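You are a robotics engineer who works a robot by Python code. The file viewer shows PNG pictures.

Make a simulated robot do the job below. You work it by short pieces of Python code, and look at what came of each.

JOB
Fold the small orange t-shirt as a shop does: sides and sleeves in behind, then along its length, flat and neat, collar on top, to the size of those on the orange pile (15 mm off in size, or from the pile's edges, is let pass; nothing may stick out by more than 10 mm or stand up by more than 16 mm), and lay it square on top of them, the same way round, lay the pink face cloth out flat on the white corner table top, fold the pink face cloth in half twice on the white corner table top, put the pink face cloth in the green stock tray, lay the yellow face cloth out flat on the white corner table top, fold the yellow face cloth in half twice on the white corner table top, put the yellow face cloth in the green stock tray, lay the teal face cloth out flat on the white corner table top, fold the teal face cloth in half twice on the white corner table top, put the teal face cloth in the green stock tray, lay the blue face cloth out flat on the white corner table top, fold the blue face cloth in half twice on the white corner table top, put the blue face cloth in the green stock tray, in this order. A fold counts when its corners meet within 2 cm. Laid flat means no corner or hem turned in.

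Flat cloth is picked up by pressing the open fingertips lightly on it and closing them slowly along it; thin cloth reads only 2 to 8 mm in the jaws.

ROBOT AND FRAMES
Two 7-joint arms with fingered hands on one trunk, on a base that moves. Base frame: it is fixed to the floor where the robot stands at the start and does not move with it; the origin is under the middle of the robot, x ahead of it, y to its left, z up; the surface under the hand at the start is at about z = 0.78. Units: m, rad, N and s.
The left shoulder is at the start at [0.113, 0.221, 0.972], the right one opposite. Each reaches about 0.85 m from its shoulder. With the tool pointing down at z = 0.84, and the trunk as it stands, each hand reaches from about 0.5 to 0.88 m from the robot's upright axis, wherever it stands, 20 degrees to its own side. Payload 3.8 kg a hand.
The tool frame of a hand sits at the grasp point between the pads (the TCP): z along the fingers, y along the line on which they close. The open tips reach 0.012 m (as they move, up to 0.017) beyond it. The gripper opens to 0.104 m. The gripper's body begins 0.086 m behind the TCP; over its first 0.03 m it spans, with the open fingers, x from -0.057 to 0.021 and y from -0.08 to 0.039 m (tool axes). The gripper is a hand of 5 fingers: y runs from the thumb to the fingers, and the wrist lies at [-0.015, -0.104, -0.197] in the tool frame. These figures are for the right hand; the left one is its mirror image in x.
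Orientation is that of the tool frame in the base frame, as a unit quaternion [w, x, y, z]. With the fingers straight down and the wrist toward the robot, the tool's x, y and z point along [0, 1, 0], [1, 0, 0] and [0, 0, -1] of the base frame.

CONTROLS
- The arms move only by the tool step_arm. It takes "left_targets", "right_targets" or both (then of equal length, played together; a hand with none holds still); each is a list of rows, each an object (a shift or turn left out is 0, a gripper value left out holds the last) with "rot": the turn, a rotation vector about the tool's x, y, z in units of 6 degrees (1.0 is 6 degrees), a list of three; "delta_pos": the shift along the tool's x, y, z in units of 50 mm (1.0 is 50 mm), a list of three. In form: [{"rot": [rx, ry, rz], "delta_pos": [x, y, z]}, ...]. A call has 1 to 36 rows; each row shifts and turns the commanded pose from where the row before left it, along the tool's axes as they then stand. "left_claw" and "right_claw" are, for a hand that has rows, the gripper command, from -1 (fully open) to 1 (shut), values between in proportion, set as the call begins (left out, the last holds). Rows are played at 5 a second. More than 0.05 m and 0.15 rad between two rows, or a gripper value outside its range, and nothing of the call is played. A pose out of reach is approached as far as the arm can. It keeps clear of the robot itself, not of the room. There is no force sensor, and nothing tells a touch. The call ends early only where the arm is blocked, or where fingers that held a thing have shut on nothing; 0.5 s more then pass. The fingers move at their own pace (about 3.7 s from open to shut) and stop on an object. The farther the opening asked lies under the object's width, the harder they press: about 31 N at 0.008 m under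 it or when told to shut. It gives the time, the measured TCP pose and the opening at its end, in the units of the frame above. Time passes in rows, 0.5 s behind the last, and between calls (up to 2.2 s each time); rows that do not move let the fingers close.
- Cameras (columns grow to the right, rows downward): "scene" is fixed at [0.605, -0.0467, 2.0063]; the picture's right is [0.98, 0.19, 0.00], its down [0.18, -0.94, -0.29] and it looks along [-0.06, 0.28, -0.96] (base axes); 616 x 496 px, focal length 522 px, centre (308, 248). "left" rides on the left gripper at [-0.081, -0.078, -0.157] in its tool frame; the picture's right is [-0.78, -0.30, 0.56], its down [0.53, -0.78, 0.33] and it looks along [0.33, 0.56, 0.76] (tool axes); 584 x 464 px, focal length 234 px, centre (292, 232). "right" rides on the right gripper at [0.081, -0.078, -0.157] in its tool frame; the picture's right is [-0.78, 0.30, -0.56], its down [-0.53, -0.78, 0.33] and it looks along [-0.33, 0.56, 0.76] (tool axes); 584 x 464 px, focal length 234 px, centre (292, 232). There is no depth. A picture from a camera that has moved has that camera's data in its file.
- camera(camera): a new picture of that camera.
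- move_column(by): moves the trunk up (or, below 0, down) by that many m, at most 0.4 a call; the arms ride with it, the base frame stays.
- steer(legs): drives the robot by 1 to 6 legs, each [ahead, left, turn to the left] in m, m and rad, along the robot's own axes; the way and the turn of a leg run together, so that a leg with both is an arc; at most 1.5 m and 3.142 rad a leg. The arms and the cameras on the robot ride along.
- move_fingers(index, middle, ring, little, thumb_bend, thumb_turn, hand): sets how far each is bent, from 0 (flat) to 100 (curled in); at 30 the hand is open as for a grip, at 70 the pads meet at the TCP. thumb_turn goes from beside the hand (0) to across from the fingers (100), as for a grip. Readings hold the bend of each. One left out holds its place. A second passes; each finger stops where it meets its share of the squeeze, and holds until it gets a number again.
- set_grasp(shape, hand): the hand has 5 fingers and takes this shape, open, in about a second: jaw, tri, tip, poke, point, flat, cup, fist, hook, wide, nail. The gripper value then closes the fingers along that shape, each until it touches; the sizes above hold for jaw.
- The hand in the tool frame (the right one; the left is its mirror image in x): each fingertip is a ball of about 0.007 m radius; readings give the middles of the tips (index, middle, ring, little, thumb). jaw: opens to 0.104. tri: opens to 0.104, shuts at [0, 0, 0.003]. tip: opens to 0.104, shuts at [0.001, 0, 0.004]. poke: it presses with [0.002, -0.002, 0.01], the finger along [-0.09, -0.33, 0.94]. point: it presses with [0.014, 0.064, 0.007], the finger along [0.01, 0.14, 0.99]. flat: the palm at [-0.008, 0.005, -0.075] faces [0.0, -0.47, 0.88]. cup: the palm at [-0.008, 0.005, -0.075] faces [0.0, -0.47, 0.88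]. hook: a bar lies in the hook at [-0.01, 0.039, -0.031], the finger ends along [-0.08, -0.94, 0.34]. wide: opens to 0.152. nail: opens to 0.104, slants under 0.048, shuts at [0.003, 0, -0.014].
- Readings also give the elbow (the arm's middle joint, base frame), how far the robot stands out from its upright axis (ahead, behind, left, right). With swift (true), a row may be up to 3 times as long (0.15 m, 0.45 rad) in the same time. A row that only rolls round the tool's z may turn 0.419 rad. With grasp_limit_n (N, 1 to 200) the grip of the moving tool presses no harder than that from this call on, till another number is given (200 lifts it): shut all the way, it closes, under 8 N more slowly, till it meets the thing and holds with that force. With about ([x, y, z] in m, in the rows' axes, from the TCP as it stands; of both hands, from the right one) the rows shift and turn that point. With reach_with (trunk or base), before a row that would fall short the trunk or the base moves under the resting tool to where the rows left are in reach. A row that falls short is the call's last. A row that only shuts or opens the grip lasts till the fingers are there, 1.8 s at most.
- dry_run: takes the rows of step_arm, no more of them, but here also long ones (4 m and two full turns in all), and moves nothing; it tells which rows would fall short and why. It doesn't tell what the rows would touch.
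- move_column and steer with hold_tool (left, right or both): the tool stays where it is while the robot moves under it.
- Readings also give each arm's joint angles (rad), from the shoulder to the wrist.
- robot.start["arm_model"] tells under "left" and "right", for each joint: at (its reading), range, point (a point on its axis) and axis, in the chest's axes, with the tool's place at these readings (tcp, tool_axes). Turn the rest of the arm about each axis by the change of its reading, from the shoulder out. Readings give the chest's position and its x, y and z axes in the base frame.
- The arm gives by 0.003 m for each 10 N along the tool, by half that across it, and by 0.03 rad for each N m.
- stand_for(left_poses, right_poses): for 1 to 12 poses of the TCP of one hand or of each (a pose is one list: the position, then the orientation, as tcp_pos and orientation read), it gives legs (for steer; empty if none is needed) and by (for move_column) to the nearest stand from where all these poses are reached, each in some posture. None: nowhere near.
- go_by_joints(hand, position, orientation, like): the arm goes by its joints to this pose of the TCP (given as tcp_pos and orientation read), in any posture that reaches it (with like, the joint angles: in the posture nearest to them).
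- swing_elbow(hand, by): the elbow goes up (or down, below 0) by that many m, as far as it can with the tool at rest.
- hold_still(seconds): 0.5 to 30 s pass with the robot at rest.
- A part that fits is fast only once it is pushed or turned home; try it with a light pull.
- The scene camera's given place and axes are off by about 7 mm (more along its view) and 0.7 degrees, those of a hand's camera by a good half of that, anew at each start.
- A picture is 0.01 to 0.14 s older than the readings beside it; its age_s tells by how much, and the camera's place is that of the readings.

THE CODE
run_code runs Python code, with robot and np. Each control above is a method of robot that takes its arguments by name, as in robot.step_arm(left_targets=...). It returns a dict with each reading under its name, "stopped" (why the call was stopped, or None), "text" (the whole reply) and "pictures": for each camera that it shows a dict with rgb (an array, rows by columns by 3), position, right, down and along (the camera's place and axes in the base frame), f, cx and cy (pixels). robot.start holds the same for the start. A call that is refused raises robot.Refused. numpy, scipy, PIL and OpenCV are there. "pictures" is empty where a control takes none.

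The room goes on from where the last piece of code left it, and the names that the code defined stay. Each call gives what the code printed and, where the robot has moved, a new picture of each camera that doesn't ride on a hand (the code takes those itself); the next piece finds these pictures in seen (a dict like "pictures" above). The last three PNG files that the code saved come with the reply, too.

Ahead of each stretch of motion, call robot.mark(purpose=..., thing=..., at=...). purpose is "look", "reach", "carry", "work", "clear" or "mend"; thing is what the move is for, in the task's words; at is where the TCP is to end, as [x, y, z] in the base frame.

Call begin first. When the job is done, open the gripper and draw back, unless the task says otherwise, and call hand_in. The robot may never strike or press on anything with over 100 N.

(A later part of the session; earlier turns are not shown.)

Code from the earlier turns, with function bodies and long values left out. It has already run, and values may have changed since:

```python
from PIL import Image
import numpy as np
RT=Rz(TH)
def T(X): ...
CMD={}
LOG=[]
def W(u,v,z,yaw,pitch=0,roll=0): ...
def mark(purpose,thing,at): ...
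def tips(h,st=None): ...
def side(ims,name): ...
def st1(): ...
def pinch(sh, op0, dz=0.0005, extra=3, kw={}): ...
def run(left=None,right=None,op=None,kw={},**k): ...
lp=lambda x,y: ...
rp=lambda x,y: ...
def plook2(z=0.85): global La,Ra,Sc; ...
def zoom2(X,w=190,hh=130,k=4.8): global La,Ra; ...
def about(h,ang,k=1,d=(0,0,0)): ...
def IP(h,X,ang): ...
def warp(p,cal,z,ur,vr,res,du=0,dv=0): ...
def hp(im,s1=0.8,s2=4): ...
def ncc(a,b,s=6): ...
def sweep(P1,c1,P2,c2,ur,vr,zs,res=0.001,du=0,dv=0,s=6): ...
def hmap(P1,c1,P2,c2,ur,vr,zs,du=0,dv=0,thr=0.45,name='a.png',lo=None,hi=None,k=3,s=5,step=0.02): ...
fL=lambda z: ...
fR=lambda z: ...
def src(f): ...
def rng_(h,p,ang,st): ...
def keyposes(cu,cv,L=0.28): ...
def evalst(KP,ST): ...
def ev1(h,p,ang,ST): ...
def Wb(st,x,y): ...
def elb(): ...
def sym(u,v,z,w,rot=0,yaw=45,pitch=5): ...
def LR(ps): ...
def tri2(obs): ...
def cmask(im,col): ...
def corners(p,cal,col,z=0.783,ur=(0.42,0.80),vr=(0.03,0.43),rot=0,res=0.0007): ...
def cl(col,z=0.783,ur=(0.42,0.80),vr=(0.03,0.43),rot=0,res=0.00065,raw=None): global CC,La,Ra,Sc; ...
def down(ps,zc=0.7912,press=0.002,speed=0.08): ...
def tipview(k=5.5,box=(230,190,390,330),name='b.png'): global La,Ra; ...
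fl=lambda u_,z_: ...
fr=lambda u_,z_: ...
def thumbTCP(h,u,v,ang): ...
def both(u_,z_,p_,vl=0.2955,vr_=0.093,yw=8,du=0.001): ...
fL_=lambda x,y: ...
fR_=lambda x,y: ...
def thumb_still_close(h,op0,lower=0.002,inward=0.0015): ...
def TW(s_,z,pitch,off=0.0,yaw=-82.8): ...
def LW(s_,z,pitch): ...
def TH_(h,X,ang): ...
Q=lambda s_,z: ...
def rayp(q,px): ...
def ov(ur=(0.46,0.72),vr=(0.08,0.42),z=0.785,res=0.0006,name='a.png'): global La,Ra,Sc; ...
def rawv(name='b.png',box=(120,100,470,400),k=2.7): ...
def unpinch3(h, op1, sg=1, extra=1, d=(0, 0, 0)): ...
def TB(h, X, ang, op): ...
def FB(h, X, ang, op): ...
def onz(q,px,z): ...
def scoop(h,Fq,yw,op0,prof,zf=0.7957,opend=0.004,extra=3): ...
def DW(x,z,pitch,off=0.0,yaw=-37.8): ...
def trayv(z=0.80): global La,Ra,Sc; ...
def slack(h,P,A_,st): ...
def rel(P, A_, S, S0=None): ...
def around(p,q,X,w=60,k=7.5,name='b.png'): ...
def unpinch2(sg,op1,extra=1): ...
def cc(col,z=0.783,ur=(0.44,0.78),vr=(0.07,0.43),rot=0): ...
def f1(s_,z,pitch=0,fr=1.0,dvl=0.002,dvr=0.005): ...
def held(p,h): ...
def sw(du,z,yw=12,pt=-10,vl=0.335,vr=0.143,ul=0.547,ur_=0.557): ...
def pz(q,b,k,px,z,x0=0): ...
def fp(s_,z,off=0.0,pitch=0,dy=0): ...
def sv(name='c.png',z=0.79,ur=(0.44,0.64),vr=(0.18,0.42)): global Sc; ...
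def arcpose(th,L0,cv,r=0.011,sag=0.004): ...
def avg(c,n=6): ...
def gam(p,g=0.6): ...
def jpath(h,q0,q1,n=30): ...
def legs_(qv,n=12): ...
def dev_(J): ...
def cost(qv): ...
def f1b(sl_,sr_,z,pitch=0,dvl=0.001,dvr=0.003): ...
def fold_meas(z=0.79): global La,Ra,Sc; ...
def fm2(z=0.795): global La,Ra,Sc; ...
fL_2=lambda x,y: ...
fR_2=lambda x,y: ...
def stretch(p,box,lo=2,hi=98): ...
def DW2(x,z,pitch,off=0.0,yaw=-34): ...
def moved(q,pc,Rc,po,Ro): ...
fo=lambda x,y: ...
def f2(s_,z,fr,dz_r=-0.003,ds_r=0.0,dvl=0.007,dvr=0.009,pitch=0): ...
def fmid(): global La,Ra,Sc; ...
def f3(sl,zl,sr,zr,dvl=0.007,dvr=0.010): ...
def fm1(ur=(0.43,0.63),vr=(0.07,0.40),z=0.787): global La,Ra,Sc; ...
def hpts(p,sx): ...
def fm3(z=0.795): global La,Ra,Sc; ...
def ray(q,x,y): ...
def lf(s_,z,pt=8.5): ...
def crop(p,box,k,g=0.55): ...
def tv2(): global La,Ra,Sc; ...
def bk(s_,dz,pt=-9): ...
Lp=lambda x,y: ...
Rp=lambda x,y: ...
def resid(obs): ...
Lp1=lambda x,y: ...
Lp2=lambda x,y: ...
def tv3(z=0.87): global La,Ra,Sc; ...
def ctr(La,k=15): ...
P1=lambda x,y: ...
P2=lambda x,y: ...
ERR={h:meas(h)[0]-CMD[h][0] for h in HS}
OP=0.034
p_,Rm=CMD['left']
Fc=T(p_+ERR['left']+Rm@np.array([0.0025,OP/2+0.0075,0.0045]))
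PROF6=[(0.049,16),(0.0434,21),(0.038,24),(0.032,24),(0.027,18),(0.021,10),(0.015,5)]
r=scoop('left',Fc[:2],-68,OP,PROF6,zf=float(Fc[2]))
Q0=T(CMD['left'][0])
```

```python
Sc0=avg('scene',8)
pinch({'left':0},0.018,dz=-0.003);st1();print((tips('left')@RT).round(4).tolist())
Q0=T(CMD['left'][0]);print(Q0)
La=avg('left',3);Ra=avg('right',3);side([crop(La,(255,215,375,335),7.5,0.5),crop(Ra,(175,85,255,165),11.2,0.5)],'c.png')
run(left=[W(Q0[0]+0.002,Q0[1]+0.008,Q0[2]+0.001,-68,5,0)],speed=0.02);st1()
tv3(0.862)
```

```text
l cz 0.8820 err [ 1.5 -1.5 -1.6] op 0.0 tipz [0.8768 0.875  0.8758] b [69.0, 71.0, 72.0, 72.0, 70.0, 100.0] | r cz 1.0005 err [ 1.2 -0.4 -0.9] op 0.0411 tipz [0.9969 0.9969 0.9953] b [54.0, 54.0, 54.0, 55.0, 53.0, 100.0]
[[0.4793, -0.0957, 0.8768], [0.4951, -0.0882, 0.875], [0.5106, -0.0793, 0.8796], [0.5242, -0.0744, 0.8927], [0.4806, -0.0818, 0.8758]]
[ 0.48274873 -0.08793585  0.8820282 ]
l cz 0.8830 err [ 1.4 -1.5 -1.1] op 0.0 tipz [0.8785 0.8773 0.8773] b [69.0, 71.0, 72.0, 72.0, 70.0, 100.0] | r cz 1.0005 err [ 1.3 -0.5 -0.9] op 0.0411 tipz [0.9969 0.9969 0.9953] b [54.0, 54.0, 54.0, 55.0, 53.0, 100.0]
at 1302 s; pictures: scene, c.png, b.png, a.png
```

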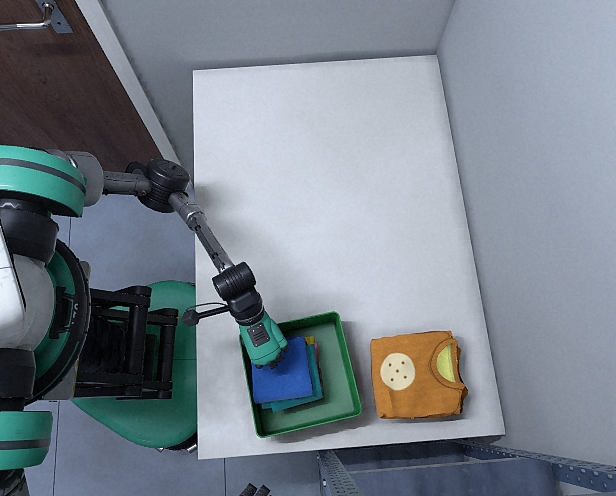

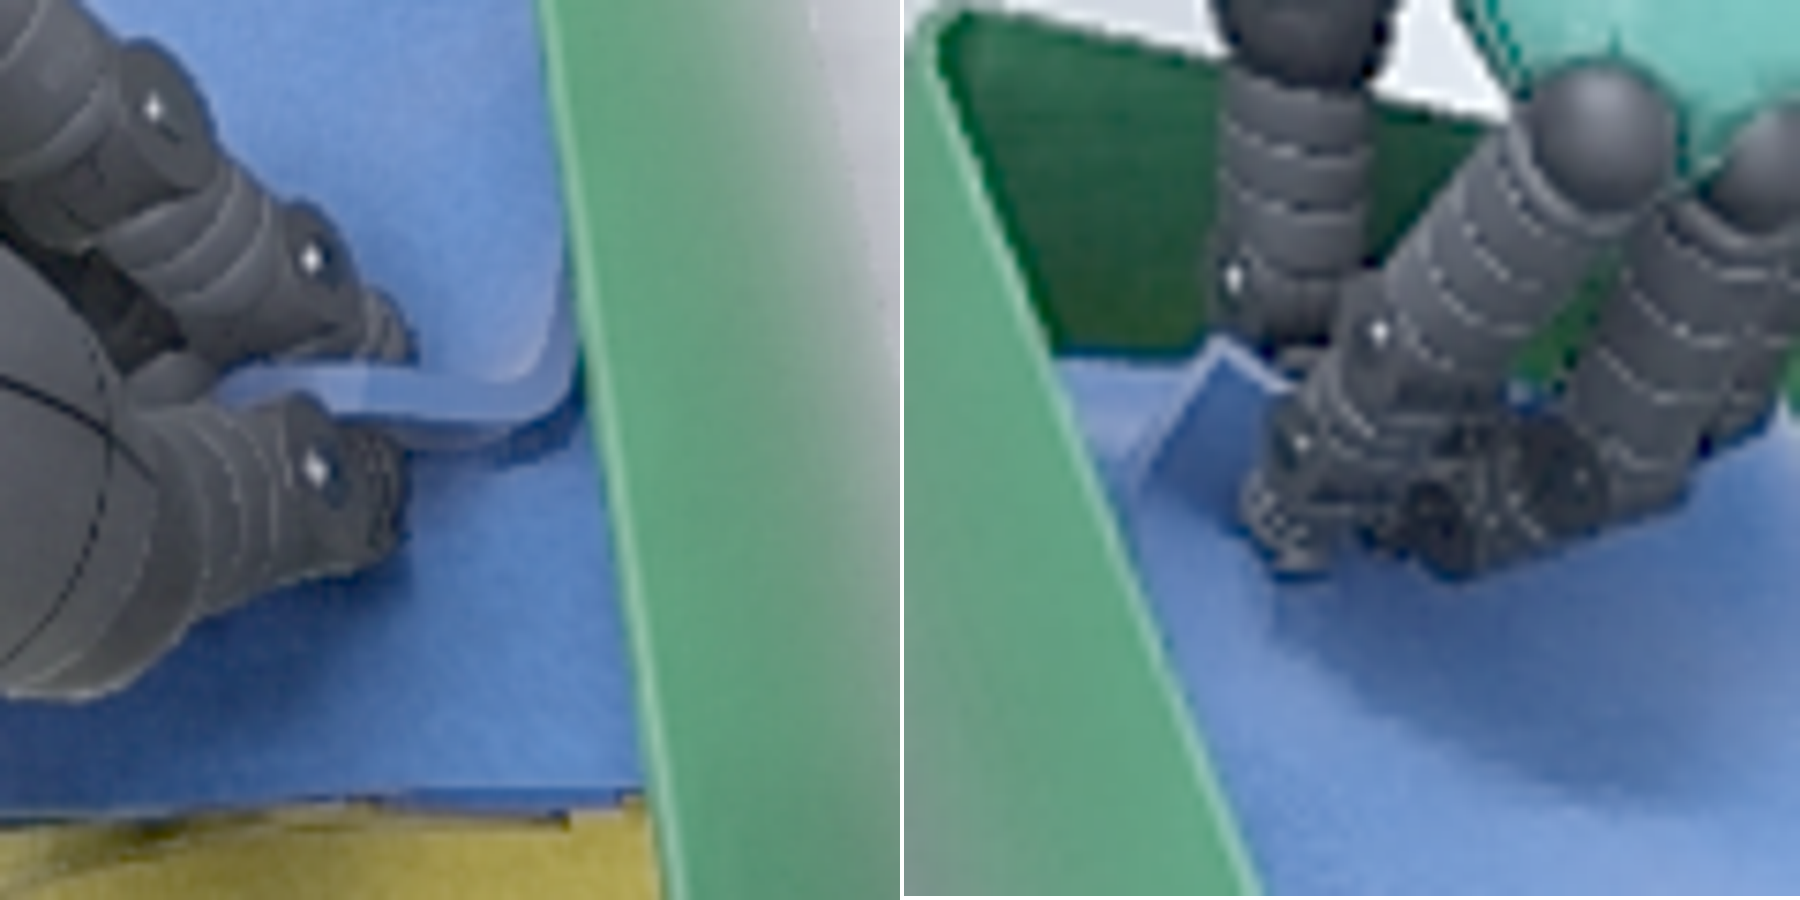

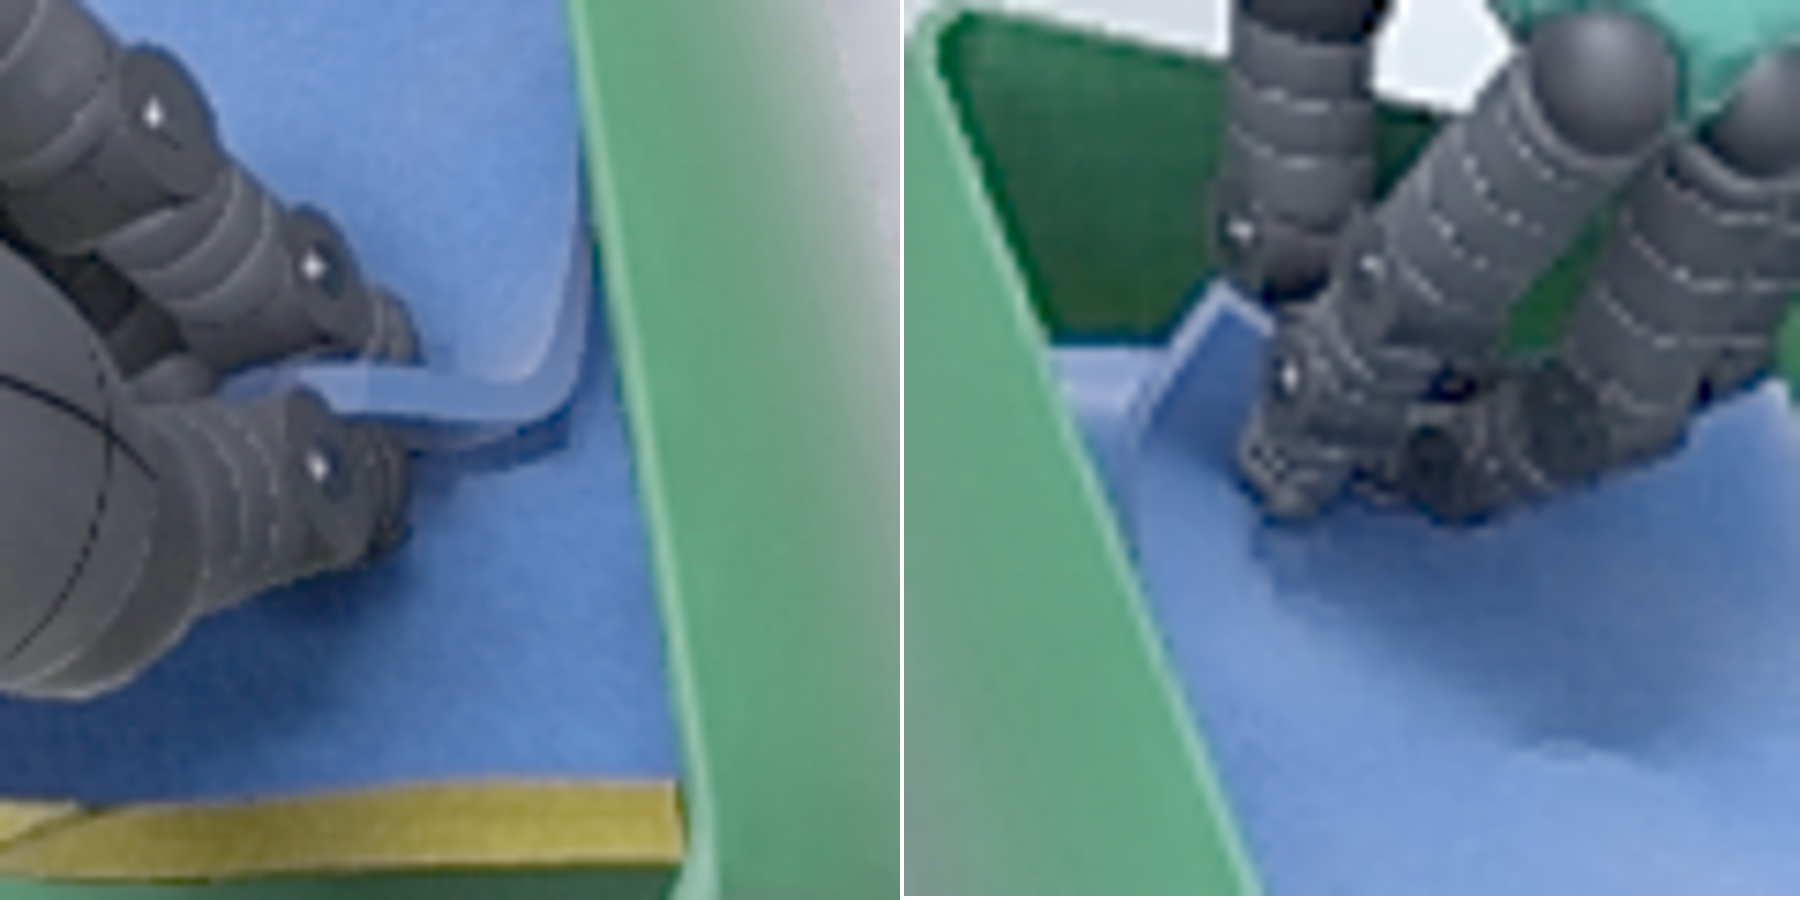

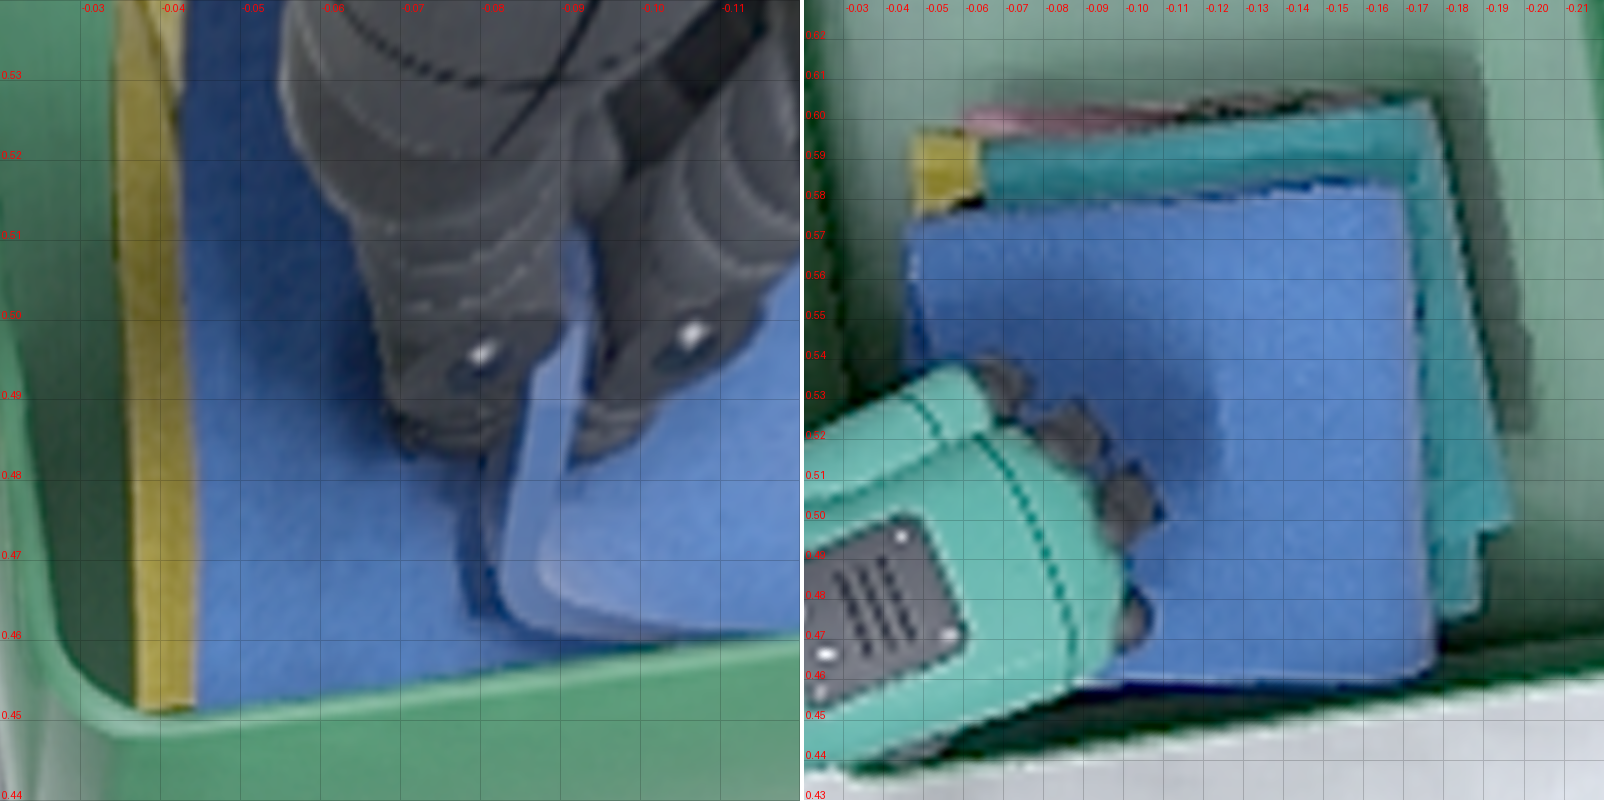

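```python
import inspect
La=avg('left');Ra=avg('right');Sa=avg('scene')
q,b=ctr(La)
print(b)
side([crop(La,(b[0]-50,b[1]-50,b[2]+50,b[3]+50),6)],'a.png')
Image.fromarray(Ra['rgb']).save('b.png')
Image.fromarray(Sa['rgb']).resize((1232,992),Image.BICUBIC).save('c.png')
print(LOG[-6:])
```

```text
(296, 267, 356, 327)
[{'stopped': None, 'clock': 1294.4, 'left_tcp_pos': [0.4845, 0.0499, 0.8691], 'left_orientation': [0.132, 0.937, 0.319, 0.045], 'left_opening': 0.0352, 'left_shape': 'jaw', 'left_bend': [57.0, 57.0, 57.0, 57.0, 56.0, 100.0], 'left_fingertips': [[-0.0066, 0.0237, 0.005], [0.0114, 0.0241, 0.0043], [0.0266, 0.0252, -0.0002], [0.0426, 0.0261, -0.0122], [-0.0001, -0.0243, 0.0027]], 'left_joint angles': [0.553, 0.464, -0.756, 2.005, 0.84, -1.033, -0.188], 'left_elbow': [0.1579, 0.3798, 0.9312], 'right_tcp_pos': [0.5227, -0.2204, 0.9996], 'right_orientation': [0.006, 0.209, 0.978, 0.026], 'right_opening': 0.0411, 'right_shape': 'jaw', 'right_bend': [54.0, 54.0, 54.0, 55.0, 53.0, 100.0], 'right_fingertips': [[0.0064, 0.0281, 0.0042], [-0.0106, 0.0264, 0.0041], [-0.0282, 0.028, 0.0004], [-0.0431, 0.03, -0.0126], [0.0005, -0.0282, 0.0028]], 'right_joint angles': [0.239, 1.019, 0.281, 1.998, 1.599, -1.562, -0.576], 'right_elbow': [0.2221, -0.43, 1.0261], "left joints allow a turn about the tool's z of": [3.142, -1.745], 'trunk travel left (down, up)': [-0.244, 0.213], 'robot x, y, heading': [0.0461, 0.0206, 0.183], 'stands out': [0.5, 0.36, 0.4, 0.55], 'chest position': [0.0502, 0.0198, 1.1722], 'chest axes': [[0.9755, 0.1848, -0.1192], [-0.1861, 0.9825, 0.0], [0.1172, 0.0221, 0.9929]]}, {'stopped': None, 'clock': 1296.7, 'left_tcp_pos': [0.4933, 0.0378, 0.8752], 'left_orientation': [0.07, 0.944, 0.321, 0.022], 'left_opening': 0.0, 'left_shape': 'jaw', 'left_bend': [70.0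, 71.0, 71.0, 72.0, 70.0, 100.0], 'left_fingertips': [[-0.0066, 0.0031, 0.0032], [0.011, 0.0018, 0.0053], [0.0275, 0.0004, 0.0008], [0.0428, 0.0025, -0.0129], [0.0, -0.0116, 0.0035]], 'left_joint angles': [0.682, 0.37, -0.812, 1.925, 0.806, -1.204, -0.113], 'left_elbow': [0.196, 0.359, 0.9421], 'right_tcp_pos': [0.5227, -0.2206, 0.9996], 'right_orientation': [0.006, 0.209, 0.978, 0.026], 'right_opening': 0.0411, 'right_shape': 'jaw', 'right_bend': [54.0, 54.0, 54.0, 55.0, 53.0, 100.0], 'right_fingertips': [[0.0064, 0.0281, 0.0042], [-0.0106, 0.0264, 0.0041], [-0.0282, 0.028, 0.0004], [-0.0431, 0.03, -0.0126], [0.0005, -0.0282, 0.0028]], 'right_joint angles': [0.239, 1.019, 0.281, 1.998, 1.599, -1.562, -0.576], 'right_elbow': [0.2221, -0.43, 1.0261], "left joints allow a turn about the tool's z of": [3.142, -1.745], 'trunk travel left (down, up)': [-0.244, 0.213], 'robot x, y, heading': [0.0461, 0.0206, 0.183], 'stands out': [0.5, 0.36, 0.38, 0.55], 'chest position': [0.0502, 0.0197, 1.1722], 'chest axes': [[0.9755, 0.1848, -0.1192], [-0.1861, 0.9825, 0.0002], [0.1172, 0.022, 0.9929]]}, {'stopped': None, 'clock': 1297.8, 'left_tcp_pos': [0.4946, 0.0367, 0.8838], 'left_orientation': [0.042, 0.946, 0.321, 0.015], 'left_opening': 0.0, 'left_shape': 'jaw', 'left_bend': [70.0, 71.0, 72.0, 72.0, 70.0, 100.0], 'left_fingertips': [[-0.0095, 0.0013, 0.0035], [0.011, 0.0018, 0.0053], [0.0275, 0.0004, 0.0008], [0.0428, 0.0025, -0.0129], [0.0018, -0.0106, 0.0049]], 'left_joint angles': [0.737, 0.34, -0.827, 1.904, 0.805, -1.286, -0.084], 'left_elbow': [0.2102, 0.353, 0.949], 'right_tcp_pos': [0.5228, -0.2206, 0.9995], 'right_orientation': [0.006, 0.209, 0.978, 0.026], 'right_opening': 0.0411, 'right_shape': 'jaw', 'right_bend': [54.0, 54.0, 54.0, 55.0, 53.0, 100.0], 'right_fingertips':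 [[0.0064, 0.0281, 0.0042], [-0.0106, 0.0264, 0.0041], [-0.0282, 0.028, 0.0004], [-0.0431, 0.03, -0.0126], [0.0005, -0.0282, 0.0028]], 'right_joint angles': [0.239, 1.019, 0.281, 1.998, 1.599, -1.562, -0.576], 'right_elbow': [0.2221, -0.43, 1.0261], "left joints allow a turn about the tool's z of": [2.967, -1.571], 'trunk travel left (down, up)': [-0.244, 0.213], 'robot x, y, heading': [0.0461, 0.0206, 0.183], 'stands out': [0.51, 0.36, 0.37, 0.55], 'chest position': [0.0503, 0.0196, 1.1722], 'chest axes': [[0.9755, 0.1849, -0.1193], [-0.1862, 0.9825, 0.0002], [0.1173, 0.022, 0.9929]]}, {'stopped': None, 'clock': 1298.9, 'left_tcp_pos': [0.4901, 0.0433, 0.8835], 'left_orientation': [0.042, 0.946, 0.322, 0.012], 'left_opening': 0.0168, 'left_shape': 'jaw', 'left_bend': [63.0, 63.0, 63.0, 64.0, 64.0, 100.0], 'left_fingertips': [[-0.0061, 0.0173, 0.0034], [0.0111, 0.0164, 0.0037], [0.0275, 0.0158, 0.001], [0.0431, 0.0172, -0.012], [0.0, -0.0158, 0.0034]], 'left_joint angles': [0.724, 0.361, -0.817, 1.925, 0.819, -1.288, -0.087], 'left_elbow': [0.206, 0.359, 0.9481], 'right_tcp_pos': [0.5227, -0.2205, 0.9996], 'right_orientation': [0.006, 0.209, 0.978, 0.026], 'right_opening': 0.0411, 'right_shape': 'jaw', 'right_bend': [54.0, 54.0, 54.0, 55.0, 53.0, 100.0], 'right_fingertips': [[0.0064, 0.0281, 0.0042], [-0.0106, 0.0264, 0.0041], [-0.0282, 0.028, 0.0004], [-0.0431, 0.03, -0.0126], [0.0005, -0.0282, 0.0028]], 'right_joint angles': [0.239, 1.019, 0.281, 1.998, 1.599, -1.562, -0.576], 'right_elbow': [0.2221, -0.43, 1.0261], "left joints allow a turn about the tool's z of": [3.142, -1.571], 'trunk travel left (down, up)': [-0.244, 0.213], 'robot x, y, heading': [0.0461, 0.0206, 0.183], 'stands out': [0.51, 0.36, 0.37, 0.55], 'chest position': [0.0502, 0.0197, 1.1722], 'chest axes':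 [[0.9755, 0.1848, -0.1192], [-0.1861, 0.9825, 0.0001], [0.1172, 0.0221, 0.9929]]}, {'stopped': None, 'clock': 1300.8, 'left_tcp_pos': [0.4905, 0.0432, 0.8804], 'left_orientation': [0.042, 0.946, 0.322, 0.012], 'left_opening': 0.0, 'left_shape': 'jaw', 'left_bend': [69.0, 71.0, 72.0, 72.0, 70.0, 100.0], 'left_fingertips': [[-0.0069, 0.0036, 0.004], [0.0106, 0.0025, 0.0056], [0.0283, 0.0005, 0.0007], [0.0427, 0.0022, -0.0123], [-0.0005, -0.0088, 0.0038]], 'left_joint angles': [0.723, 0.361, -0.819, 1.92, 0.817, -1.283, -0.091], 'left_elbow': [0.205, 0.358, 0.9481], 'right_tcp_pos': [0.5227, -0.2205, 0.9996], 'right_orientation': [0.006, 0.209, 0.978, 0.026], 'right_opening': 0.0411, 'right_shape': 'jaw', 'right_bend': [54.0, 54.0, 54.0, 55.0, 53.0, 100.0], 'right_fingertips': [[0.0064, 0.0281, 0.0042], [-0.0106, 0.0264, 0.0041], [-0.0282, 0.028, 0.0004], [-0.0431, 0.03, -0.0126], [0.0005, -0.0282, 0.0028]], 'right_joint angles': [0.239, 1.019, 0.281, 1.998, 1.599, -1.562, -0.576], 'right_elbow': [0.2221, -0.43, 1.0261], "left joints allow a turn about the tool's z of": [3.142, -1.745], 'trunk travel left (down, up)': [-0.244, 0.213], 'robot x, y, heading': [0.0461, 0.0206, 0.183], 'stands out': [0.5, 0.36, 0.37, 0.55], 'chest position': [0.0502, 0.0197, 1.1722], 'chest axes': [[0.9755, 0.1848, -0.1193], [-0.1861, 0.9825, 0.0001], [0.1172, 0.0221, 0.9929]]}, {'stopped': None, 'clock': 1301.7, 'left_tcp_pos': [0.4902, 0.0514, 0.8819], 'left_orientation': [0.042, 0.946, 0.321, 0.012], 'left_opening': 0.0, 'left_shape': 'jaw', 'left_bend': [69.0, 71.0, 72.0, 72.0, 70.0, 100.0], 'left_fingertips': [[-0.0079, 0.0029, 0.0037], [0.0107, 0.0009, 0.0047], [0.0283, 0.0005, 0.0007], [0.0427, 0.0022, -0.0123], [-0.0005, -0.0088, 0.0038]], 'left_joint angles': [0.717, 0.38, -0.805, 1.93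, 0.834, -1.285, -0.101], 'left_elbow': [0.2019, 0.3639, 0.9482], 'right_tcp_pos': [0.5228, -0.2205, 0.9996], 'right_orientation': [0.006, 0.209, 0.978, 0.026], 'right_opening': 0.0411, 'right_shape': 'jaw', 'right_bend': [54.0, 54.0, 54.0, 55.0, 53.0, 100.0], 'right_fingertips': [[0.0064, 0.0281, 0.0042], [-0.0106, 0.0264, 0.0041], [-0.0282, 0.028, 0.0004], [-0.0431, 0.03, -0.0126], [0.0005, -0.0282, 0.0028]], 'right_joint angles': [0.239, 1.019, 0.281, 1.998, 1.599, -1.562, -0.576], 'right_elbow': [0.2221, -0.43, 1.0261], "left joints allow a turn about the tool's z of": [3.142, -1.745], 'trunk travel left (down, up)': [-0.244, 0.213], 'robot x, y, heading': [0.0461, 0.0206, 0.183], 'stands out': [0.5, 0.36, 0.38, 0.55], 'chest position': [0.0503, 0.0197, 1.1722], 'chest axes': [[0.9755, 0.1848, -0.1193], [-0.1861, 0.9825, 0.0001], [0.1172, 0.0221, 0.9929]]}]
at 1302 s; pictures: a.png, b.png, c.png
```

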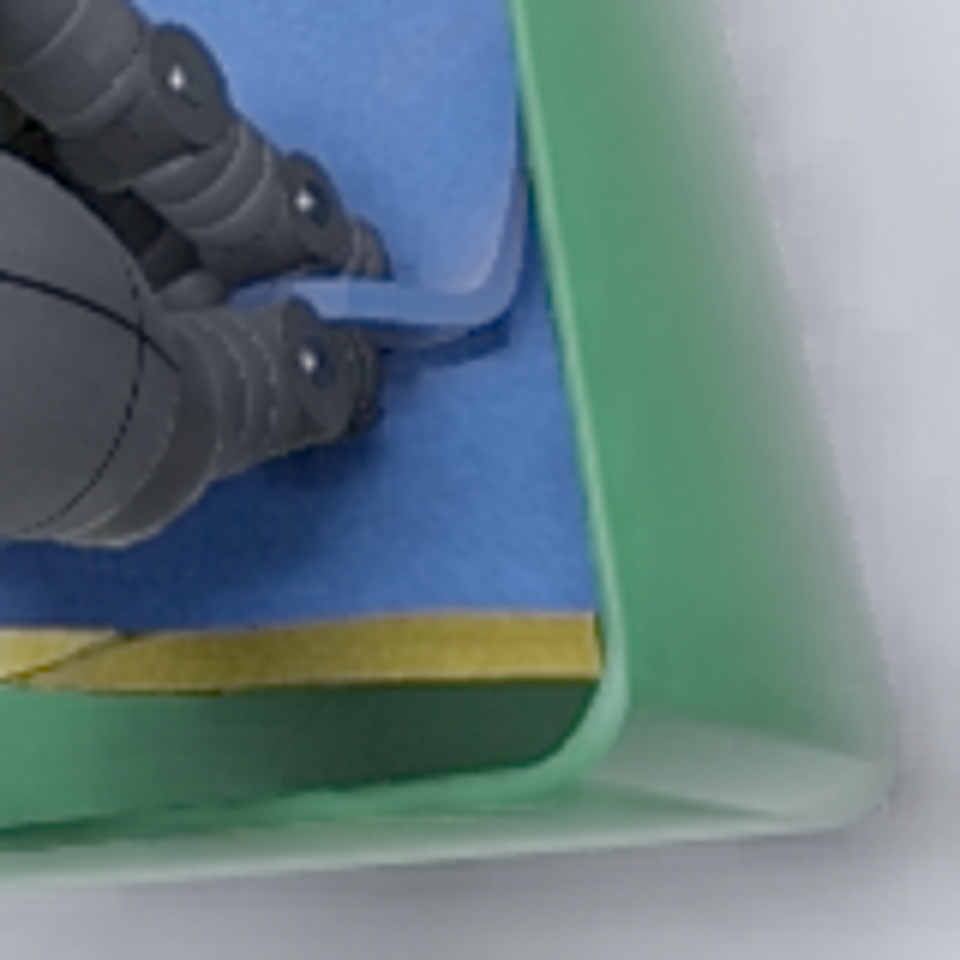

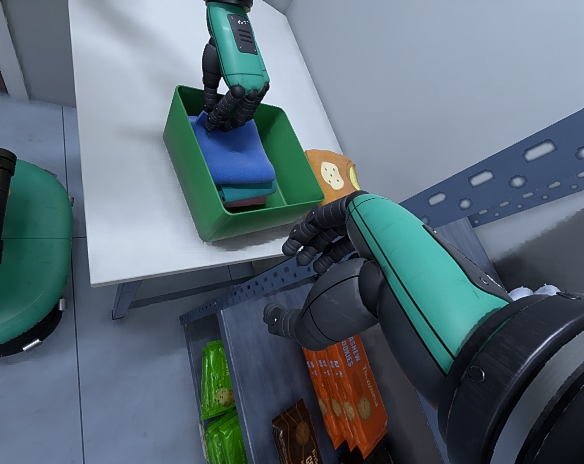

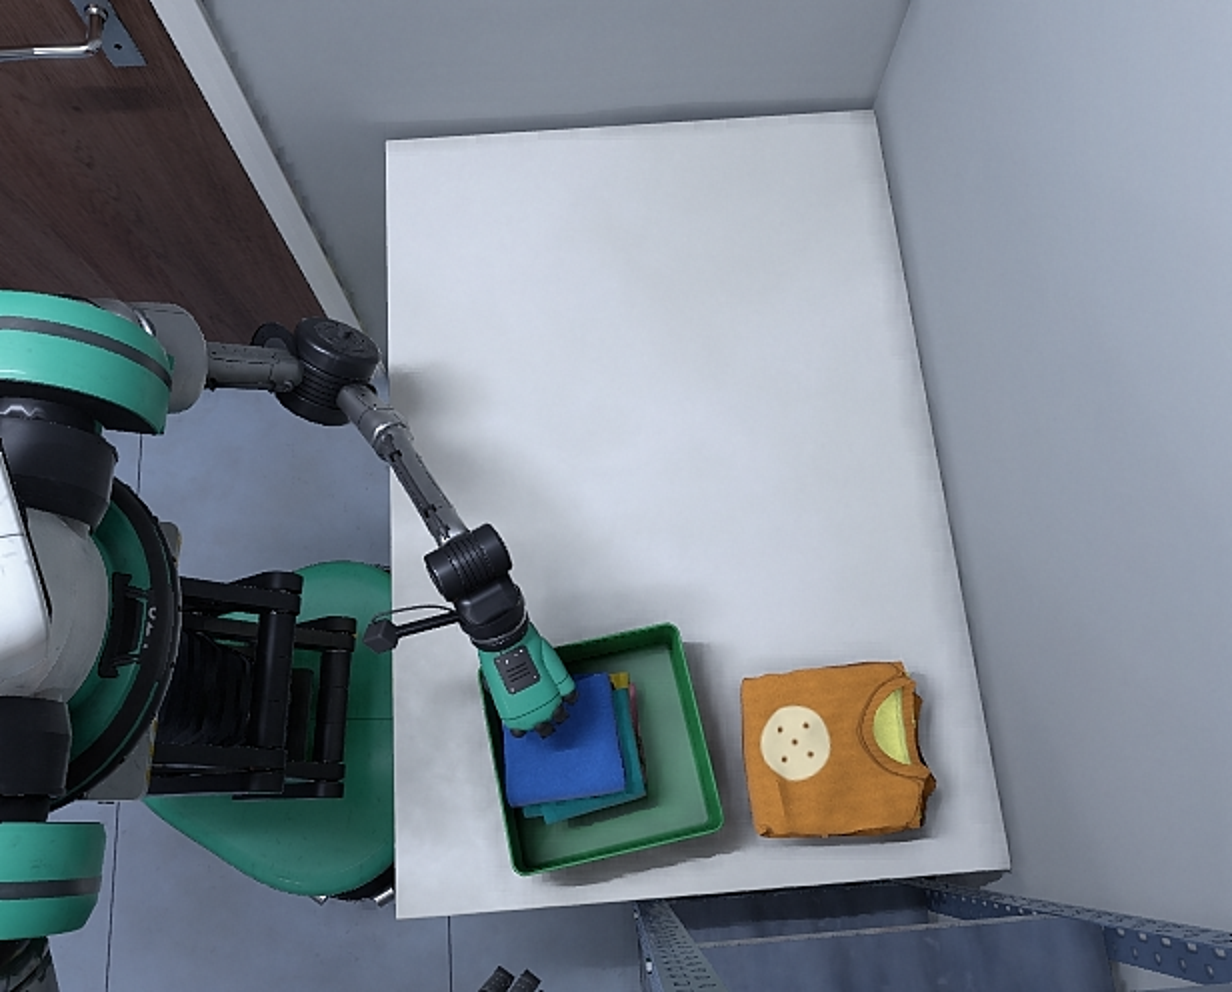

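```python
mark('clear','blue face cloth',W(0.495,-0.085,0.935,-39,-2))
r=unpinch3('left',0.028,d=(0,0,0.003))
p=T(CMD['left'][0]);print(p)
La0=avg('left',3)
r=run(left=[W(p[0],p[1],p[2]+0.014,-68,5),W(p[0]+0.003,p[1]-0.003,p[2]+0.03,-62,3),W(0.495,-0.085,0.935,-39,-2)],speed=0.08)
La1=avg('left');q1,b1=ctr(La1);print(b1)
side([crop(La0,(246,217,406,377),4)],'a.png')
side([crop(La1,b1,15)],'b.png')
Ra1=avg('right');side([crop(Ra1,(150,70,330,250),5)],'c.png')
```

```text
[ 0.48008397 -0.06839016  0.88493875]
(315, 288, 375, 348)
at 1305 s; pictures: scene, a.png, b.png, c.png
```

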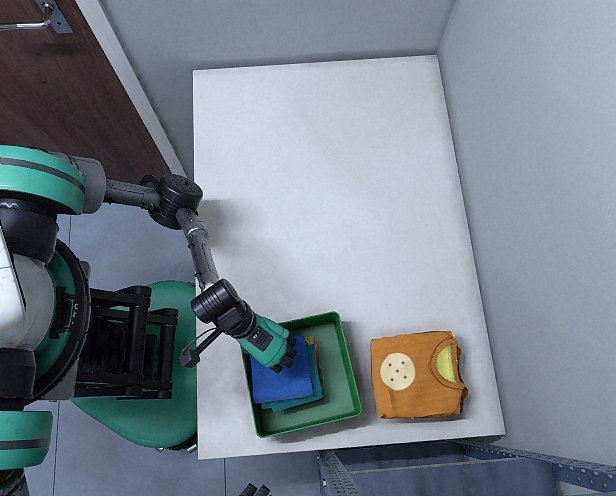

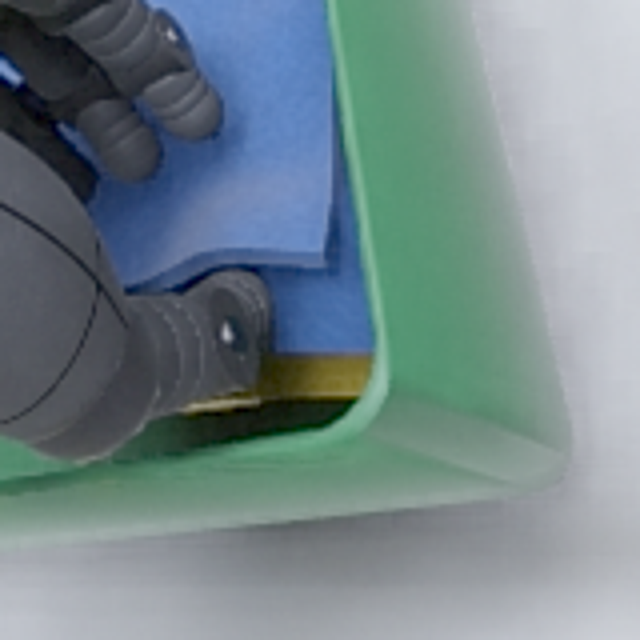

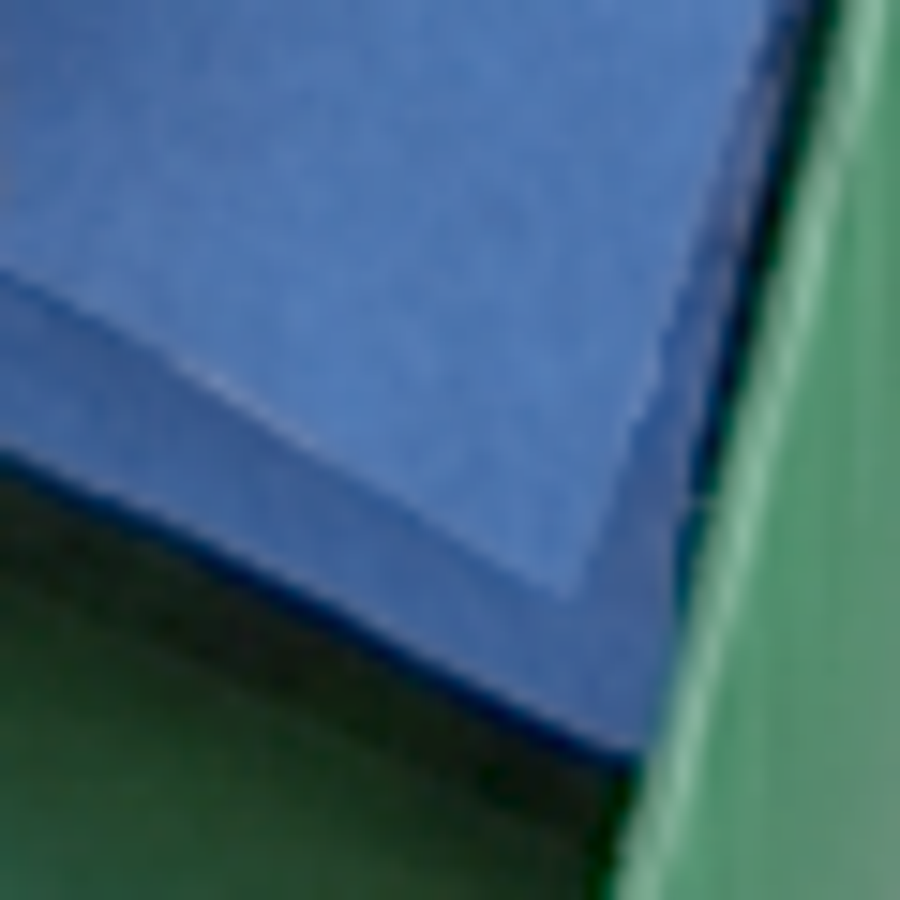

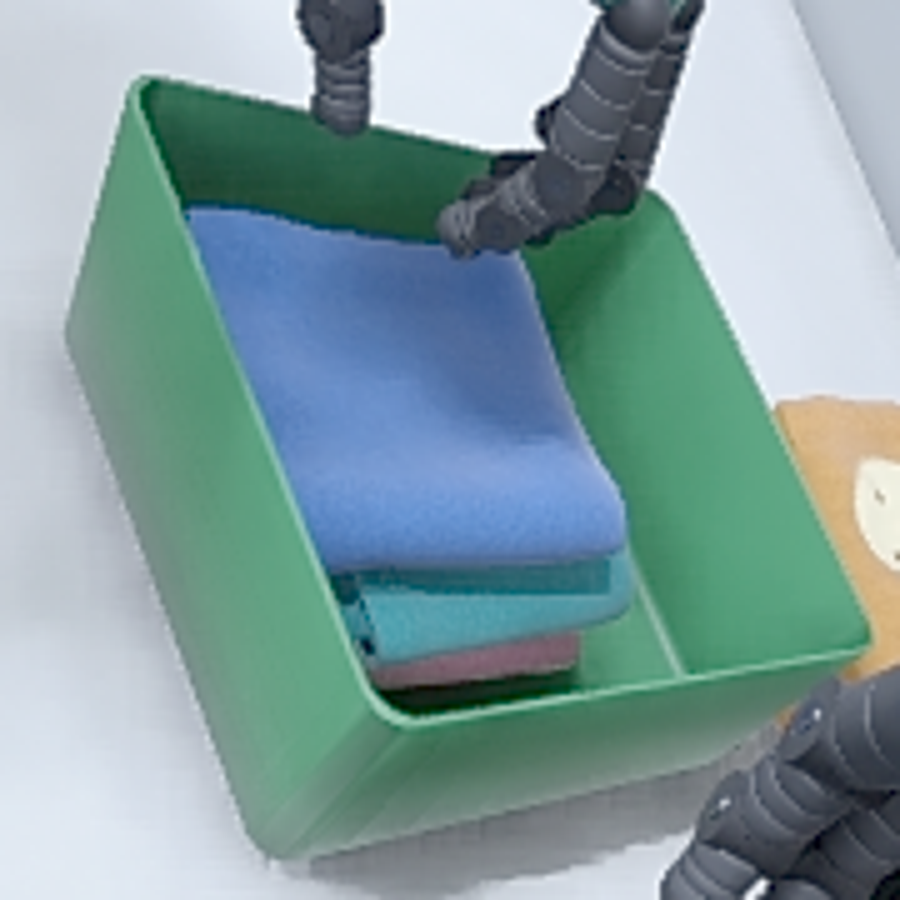

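```python
mark('clear','blue face cloth',W(0.53,0.035,0.925,-62))
r=run(left=[W(0.51,-0.03,0.935,-50,-1),W(0.53,0.035,0.925,-62)],speed=0.12)
La2=avg('left',10);q2,b2=ctr(La2);print(b2)
side([crop(La2,b2,15)],'a.png')
side([crop(La2,(b2[0]-110,b2[1]-50,b2[2]+30,b2[3]+40),6)],'b.png')
```

```text
(361, 154, 421, 214)
at 1307 s; pictures: scene, a.png, b.png
```

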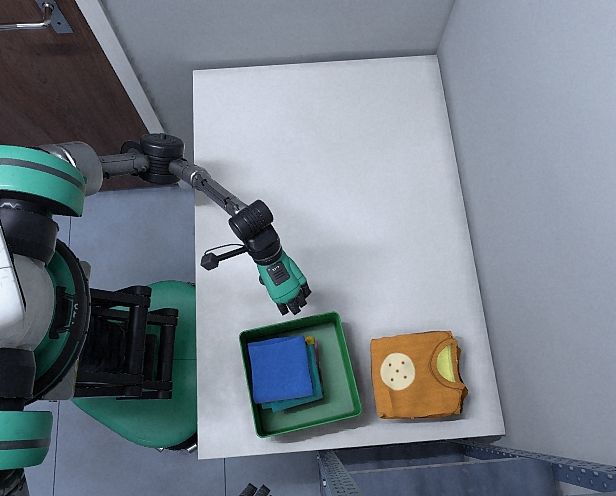

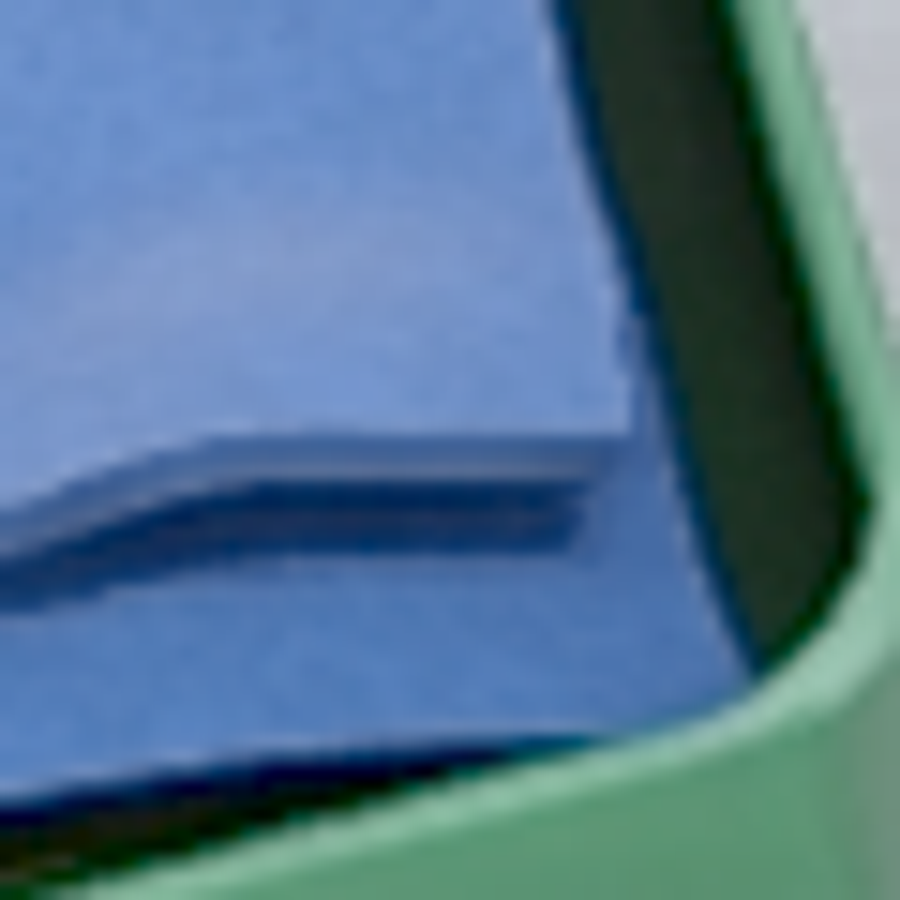

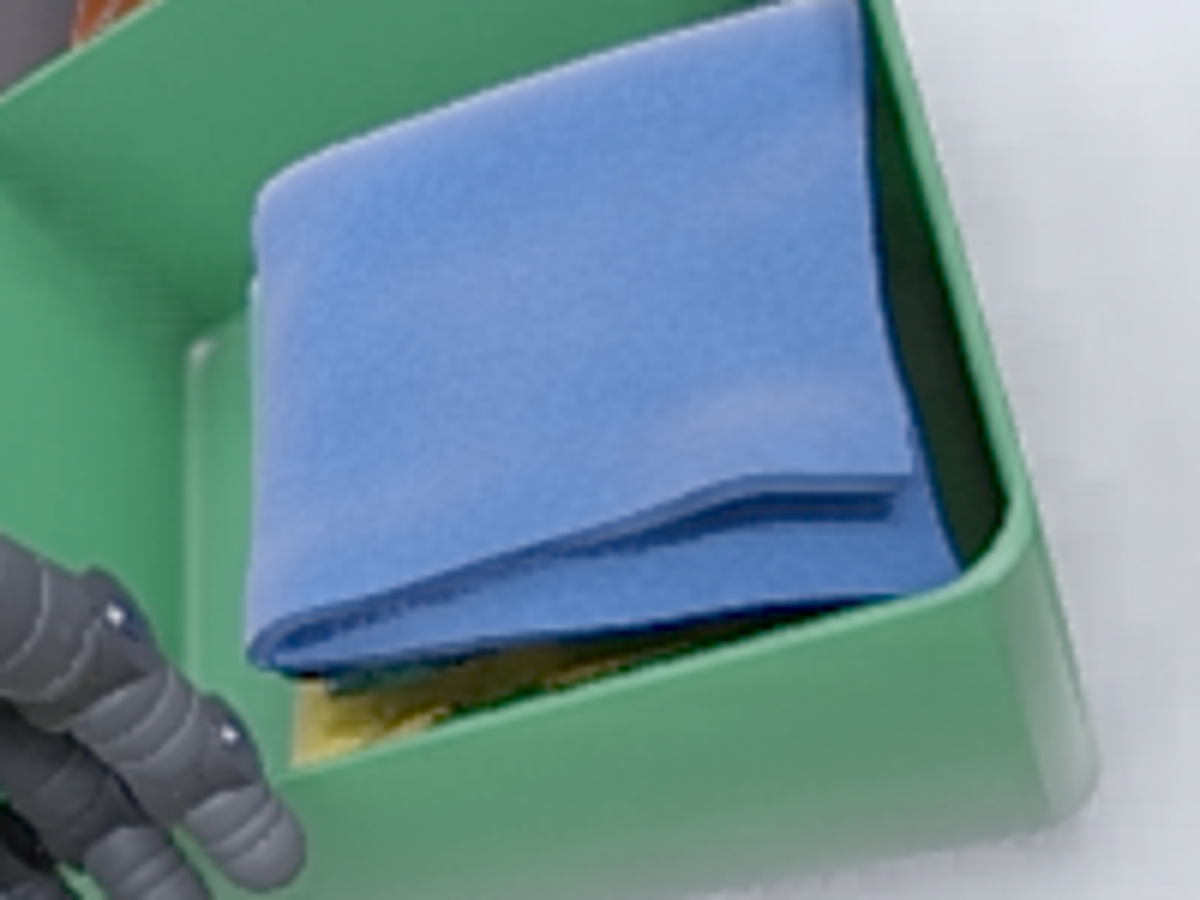

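```python
def o(q,b,x,y,k=15): return (q,b[0]+x/k-0.5,b[1]+y/k-0.5)
print('L4',resid([o(q1,b1,570,600),o(q2,b2,628,436)]))
print('L3',resid([o(q1,b1,655,770),o(q2,b2,772,722)]))
print(T(np.array(q1['position'])),T(np.array(q2['position'])))
def onz(q,x,y,z):
    P=T(np.array(q['position']));d=ray(q,x,y);return P+d*(z-P[2])/d[2]
bb=(b2[0]-110,b2[1]-50)
for nm,(x,y),z in [('L3 hem',(900,597),0.859),('L3 hem',(700,612),0.859),('L3 hem',(500,638),0.859),('L3 hem',(330,660),0.859),('farleft',(250,660),0.862),('spine near',(858,0),0.866),('spine far',(262,190),0.866)]:
    print(nm,onz(q2,bb[0]+x/6-0.5,bb[1]+y/6-0.5,z).round(4))
Sa=avg('scene',10);side([crop(Sa,(230,305,350,425),8,0.7)],'a.png')
side([crop(La1,(b1[0]-120,b1[1]-130,b1[2]+60,b1[3]+30),4.5)],'b.png')
```

```text
L4 (array([ 0.45443633, -0.05692773,  0.86956413]), [0.00034208744234442935, 0.0003420874423443162])
L3 (array([ 0.45088395, -0.04627825,  0.84877549]), [0.0012174126860207983, 0.0012174126860208193])
[ 0.3875272  -0.0986714   1.09158865] [0.42413655 0.06983486 1.07924161]
L3 hem [ 0.4584 -0.0413  0.859 ]
L3 hem [ 0.4903 -0.0447  0.859 ]
L3 hem [ 0.5278 -0.0464  0.859 ]
L3 hem [ 0.5653 -0.0481  0.859 ]
farleft [ 0.5832 -0.0498  0.862 ]
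spine near [ 0.4581 -0.1608  0.866 ]
spine far [ 0.5917 -0.1733  0.866 ]
at 1307 s; pictures: a.png, b.png
```

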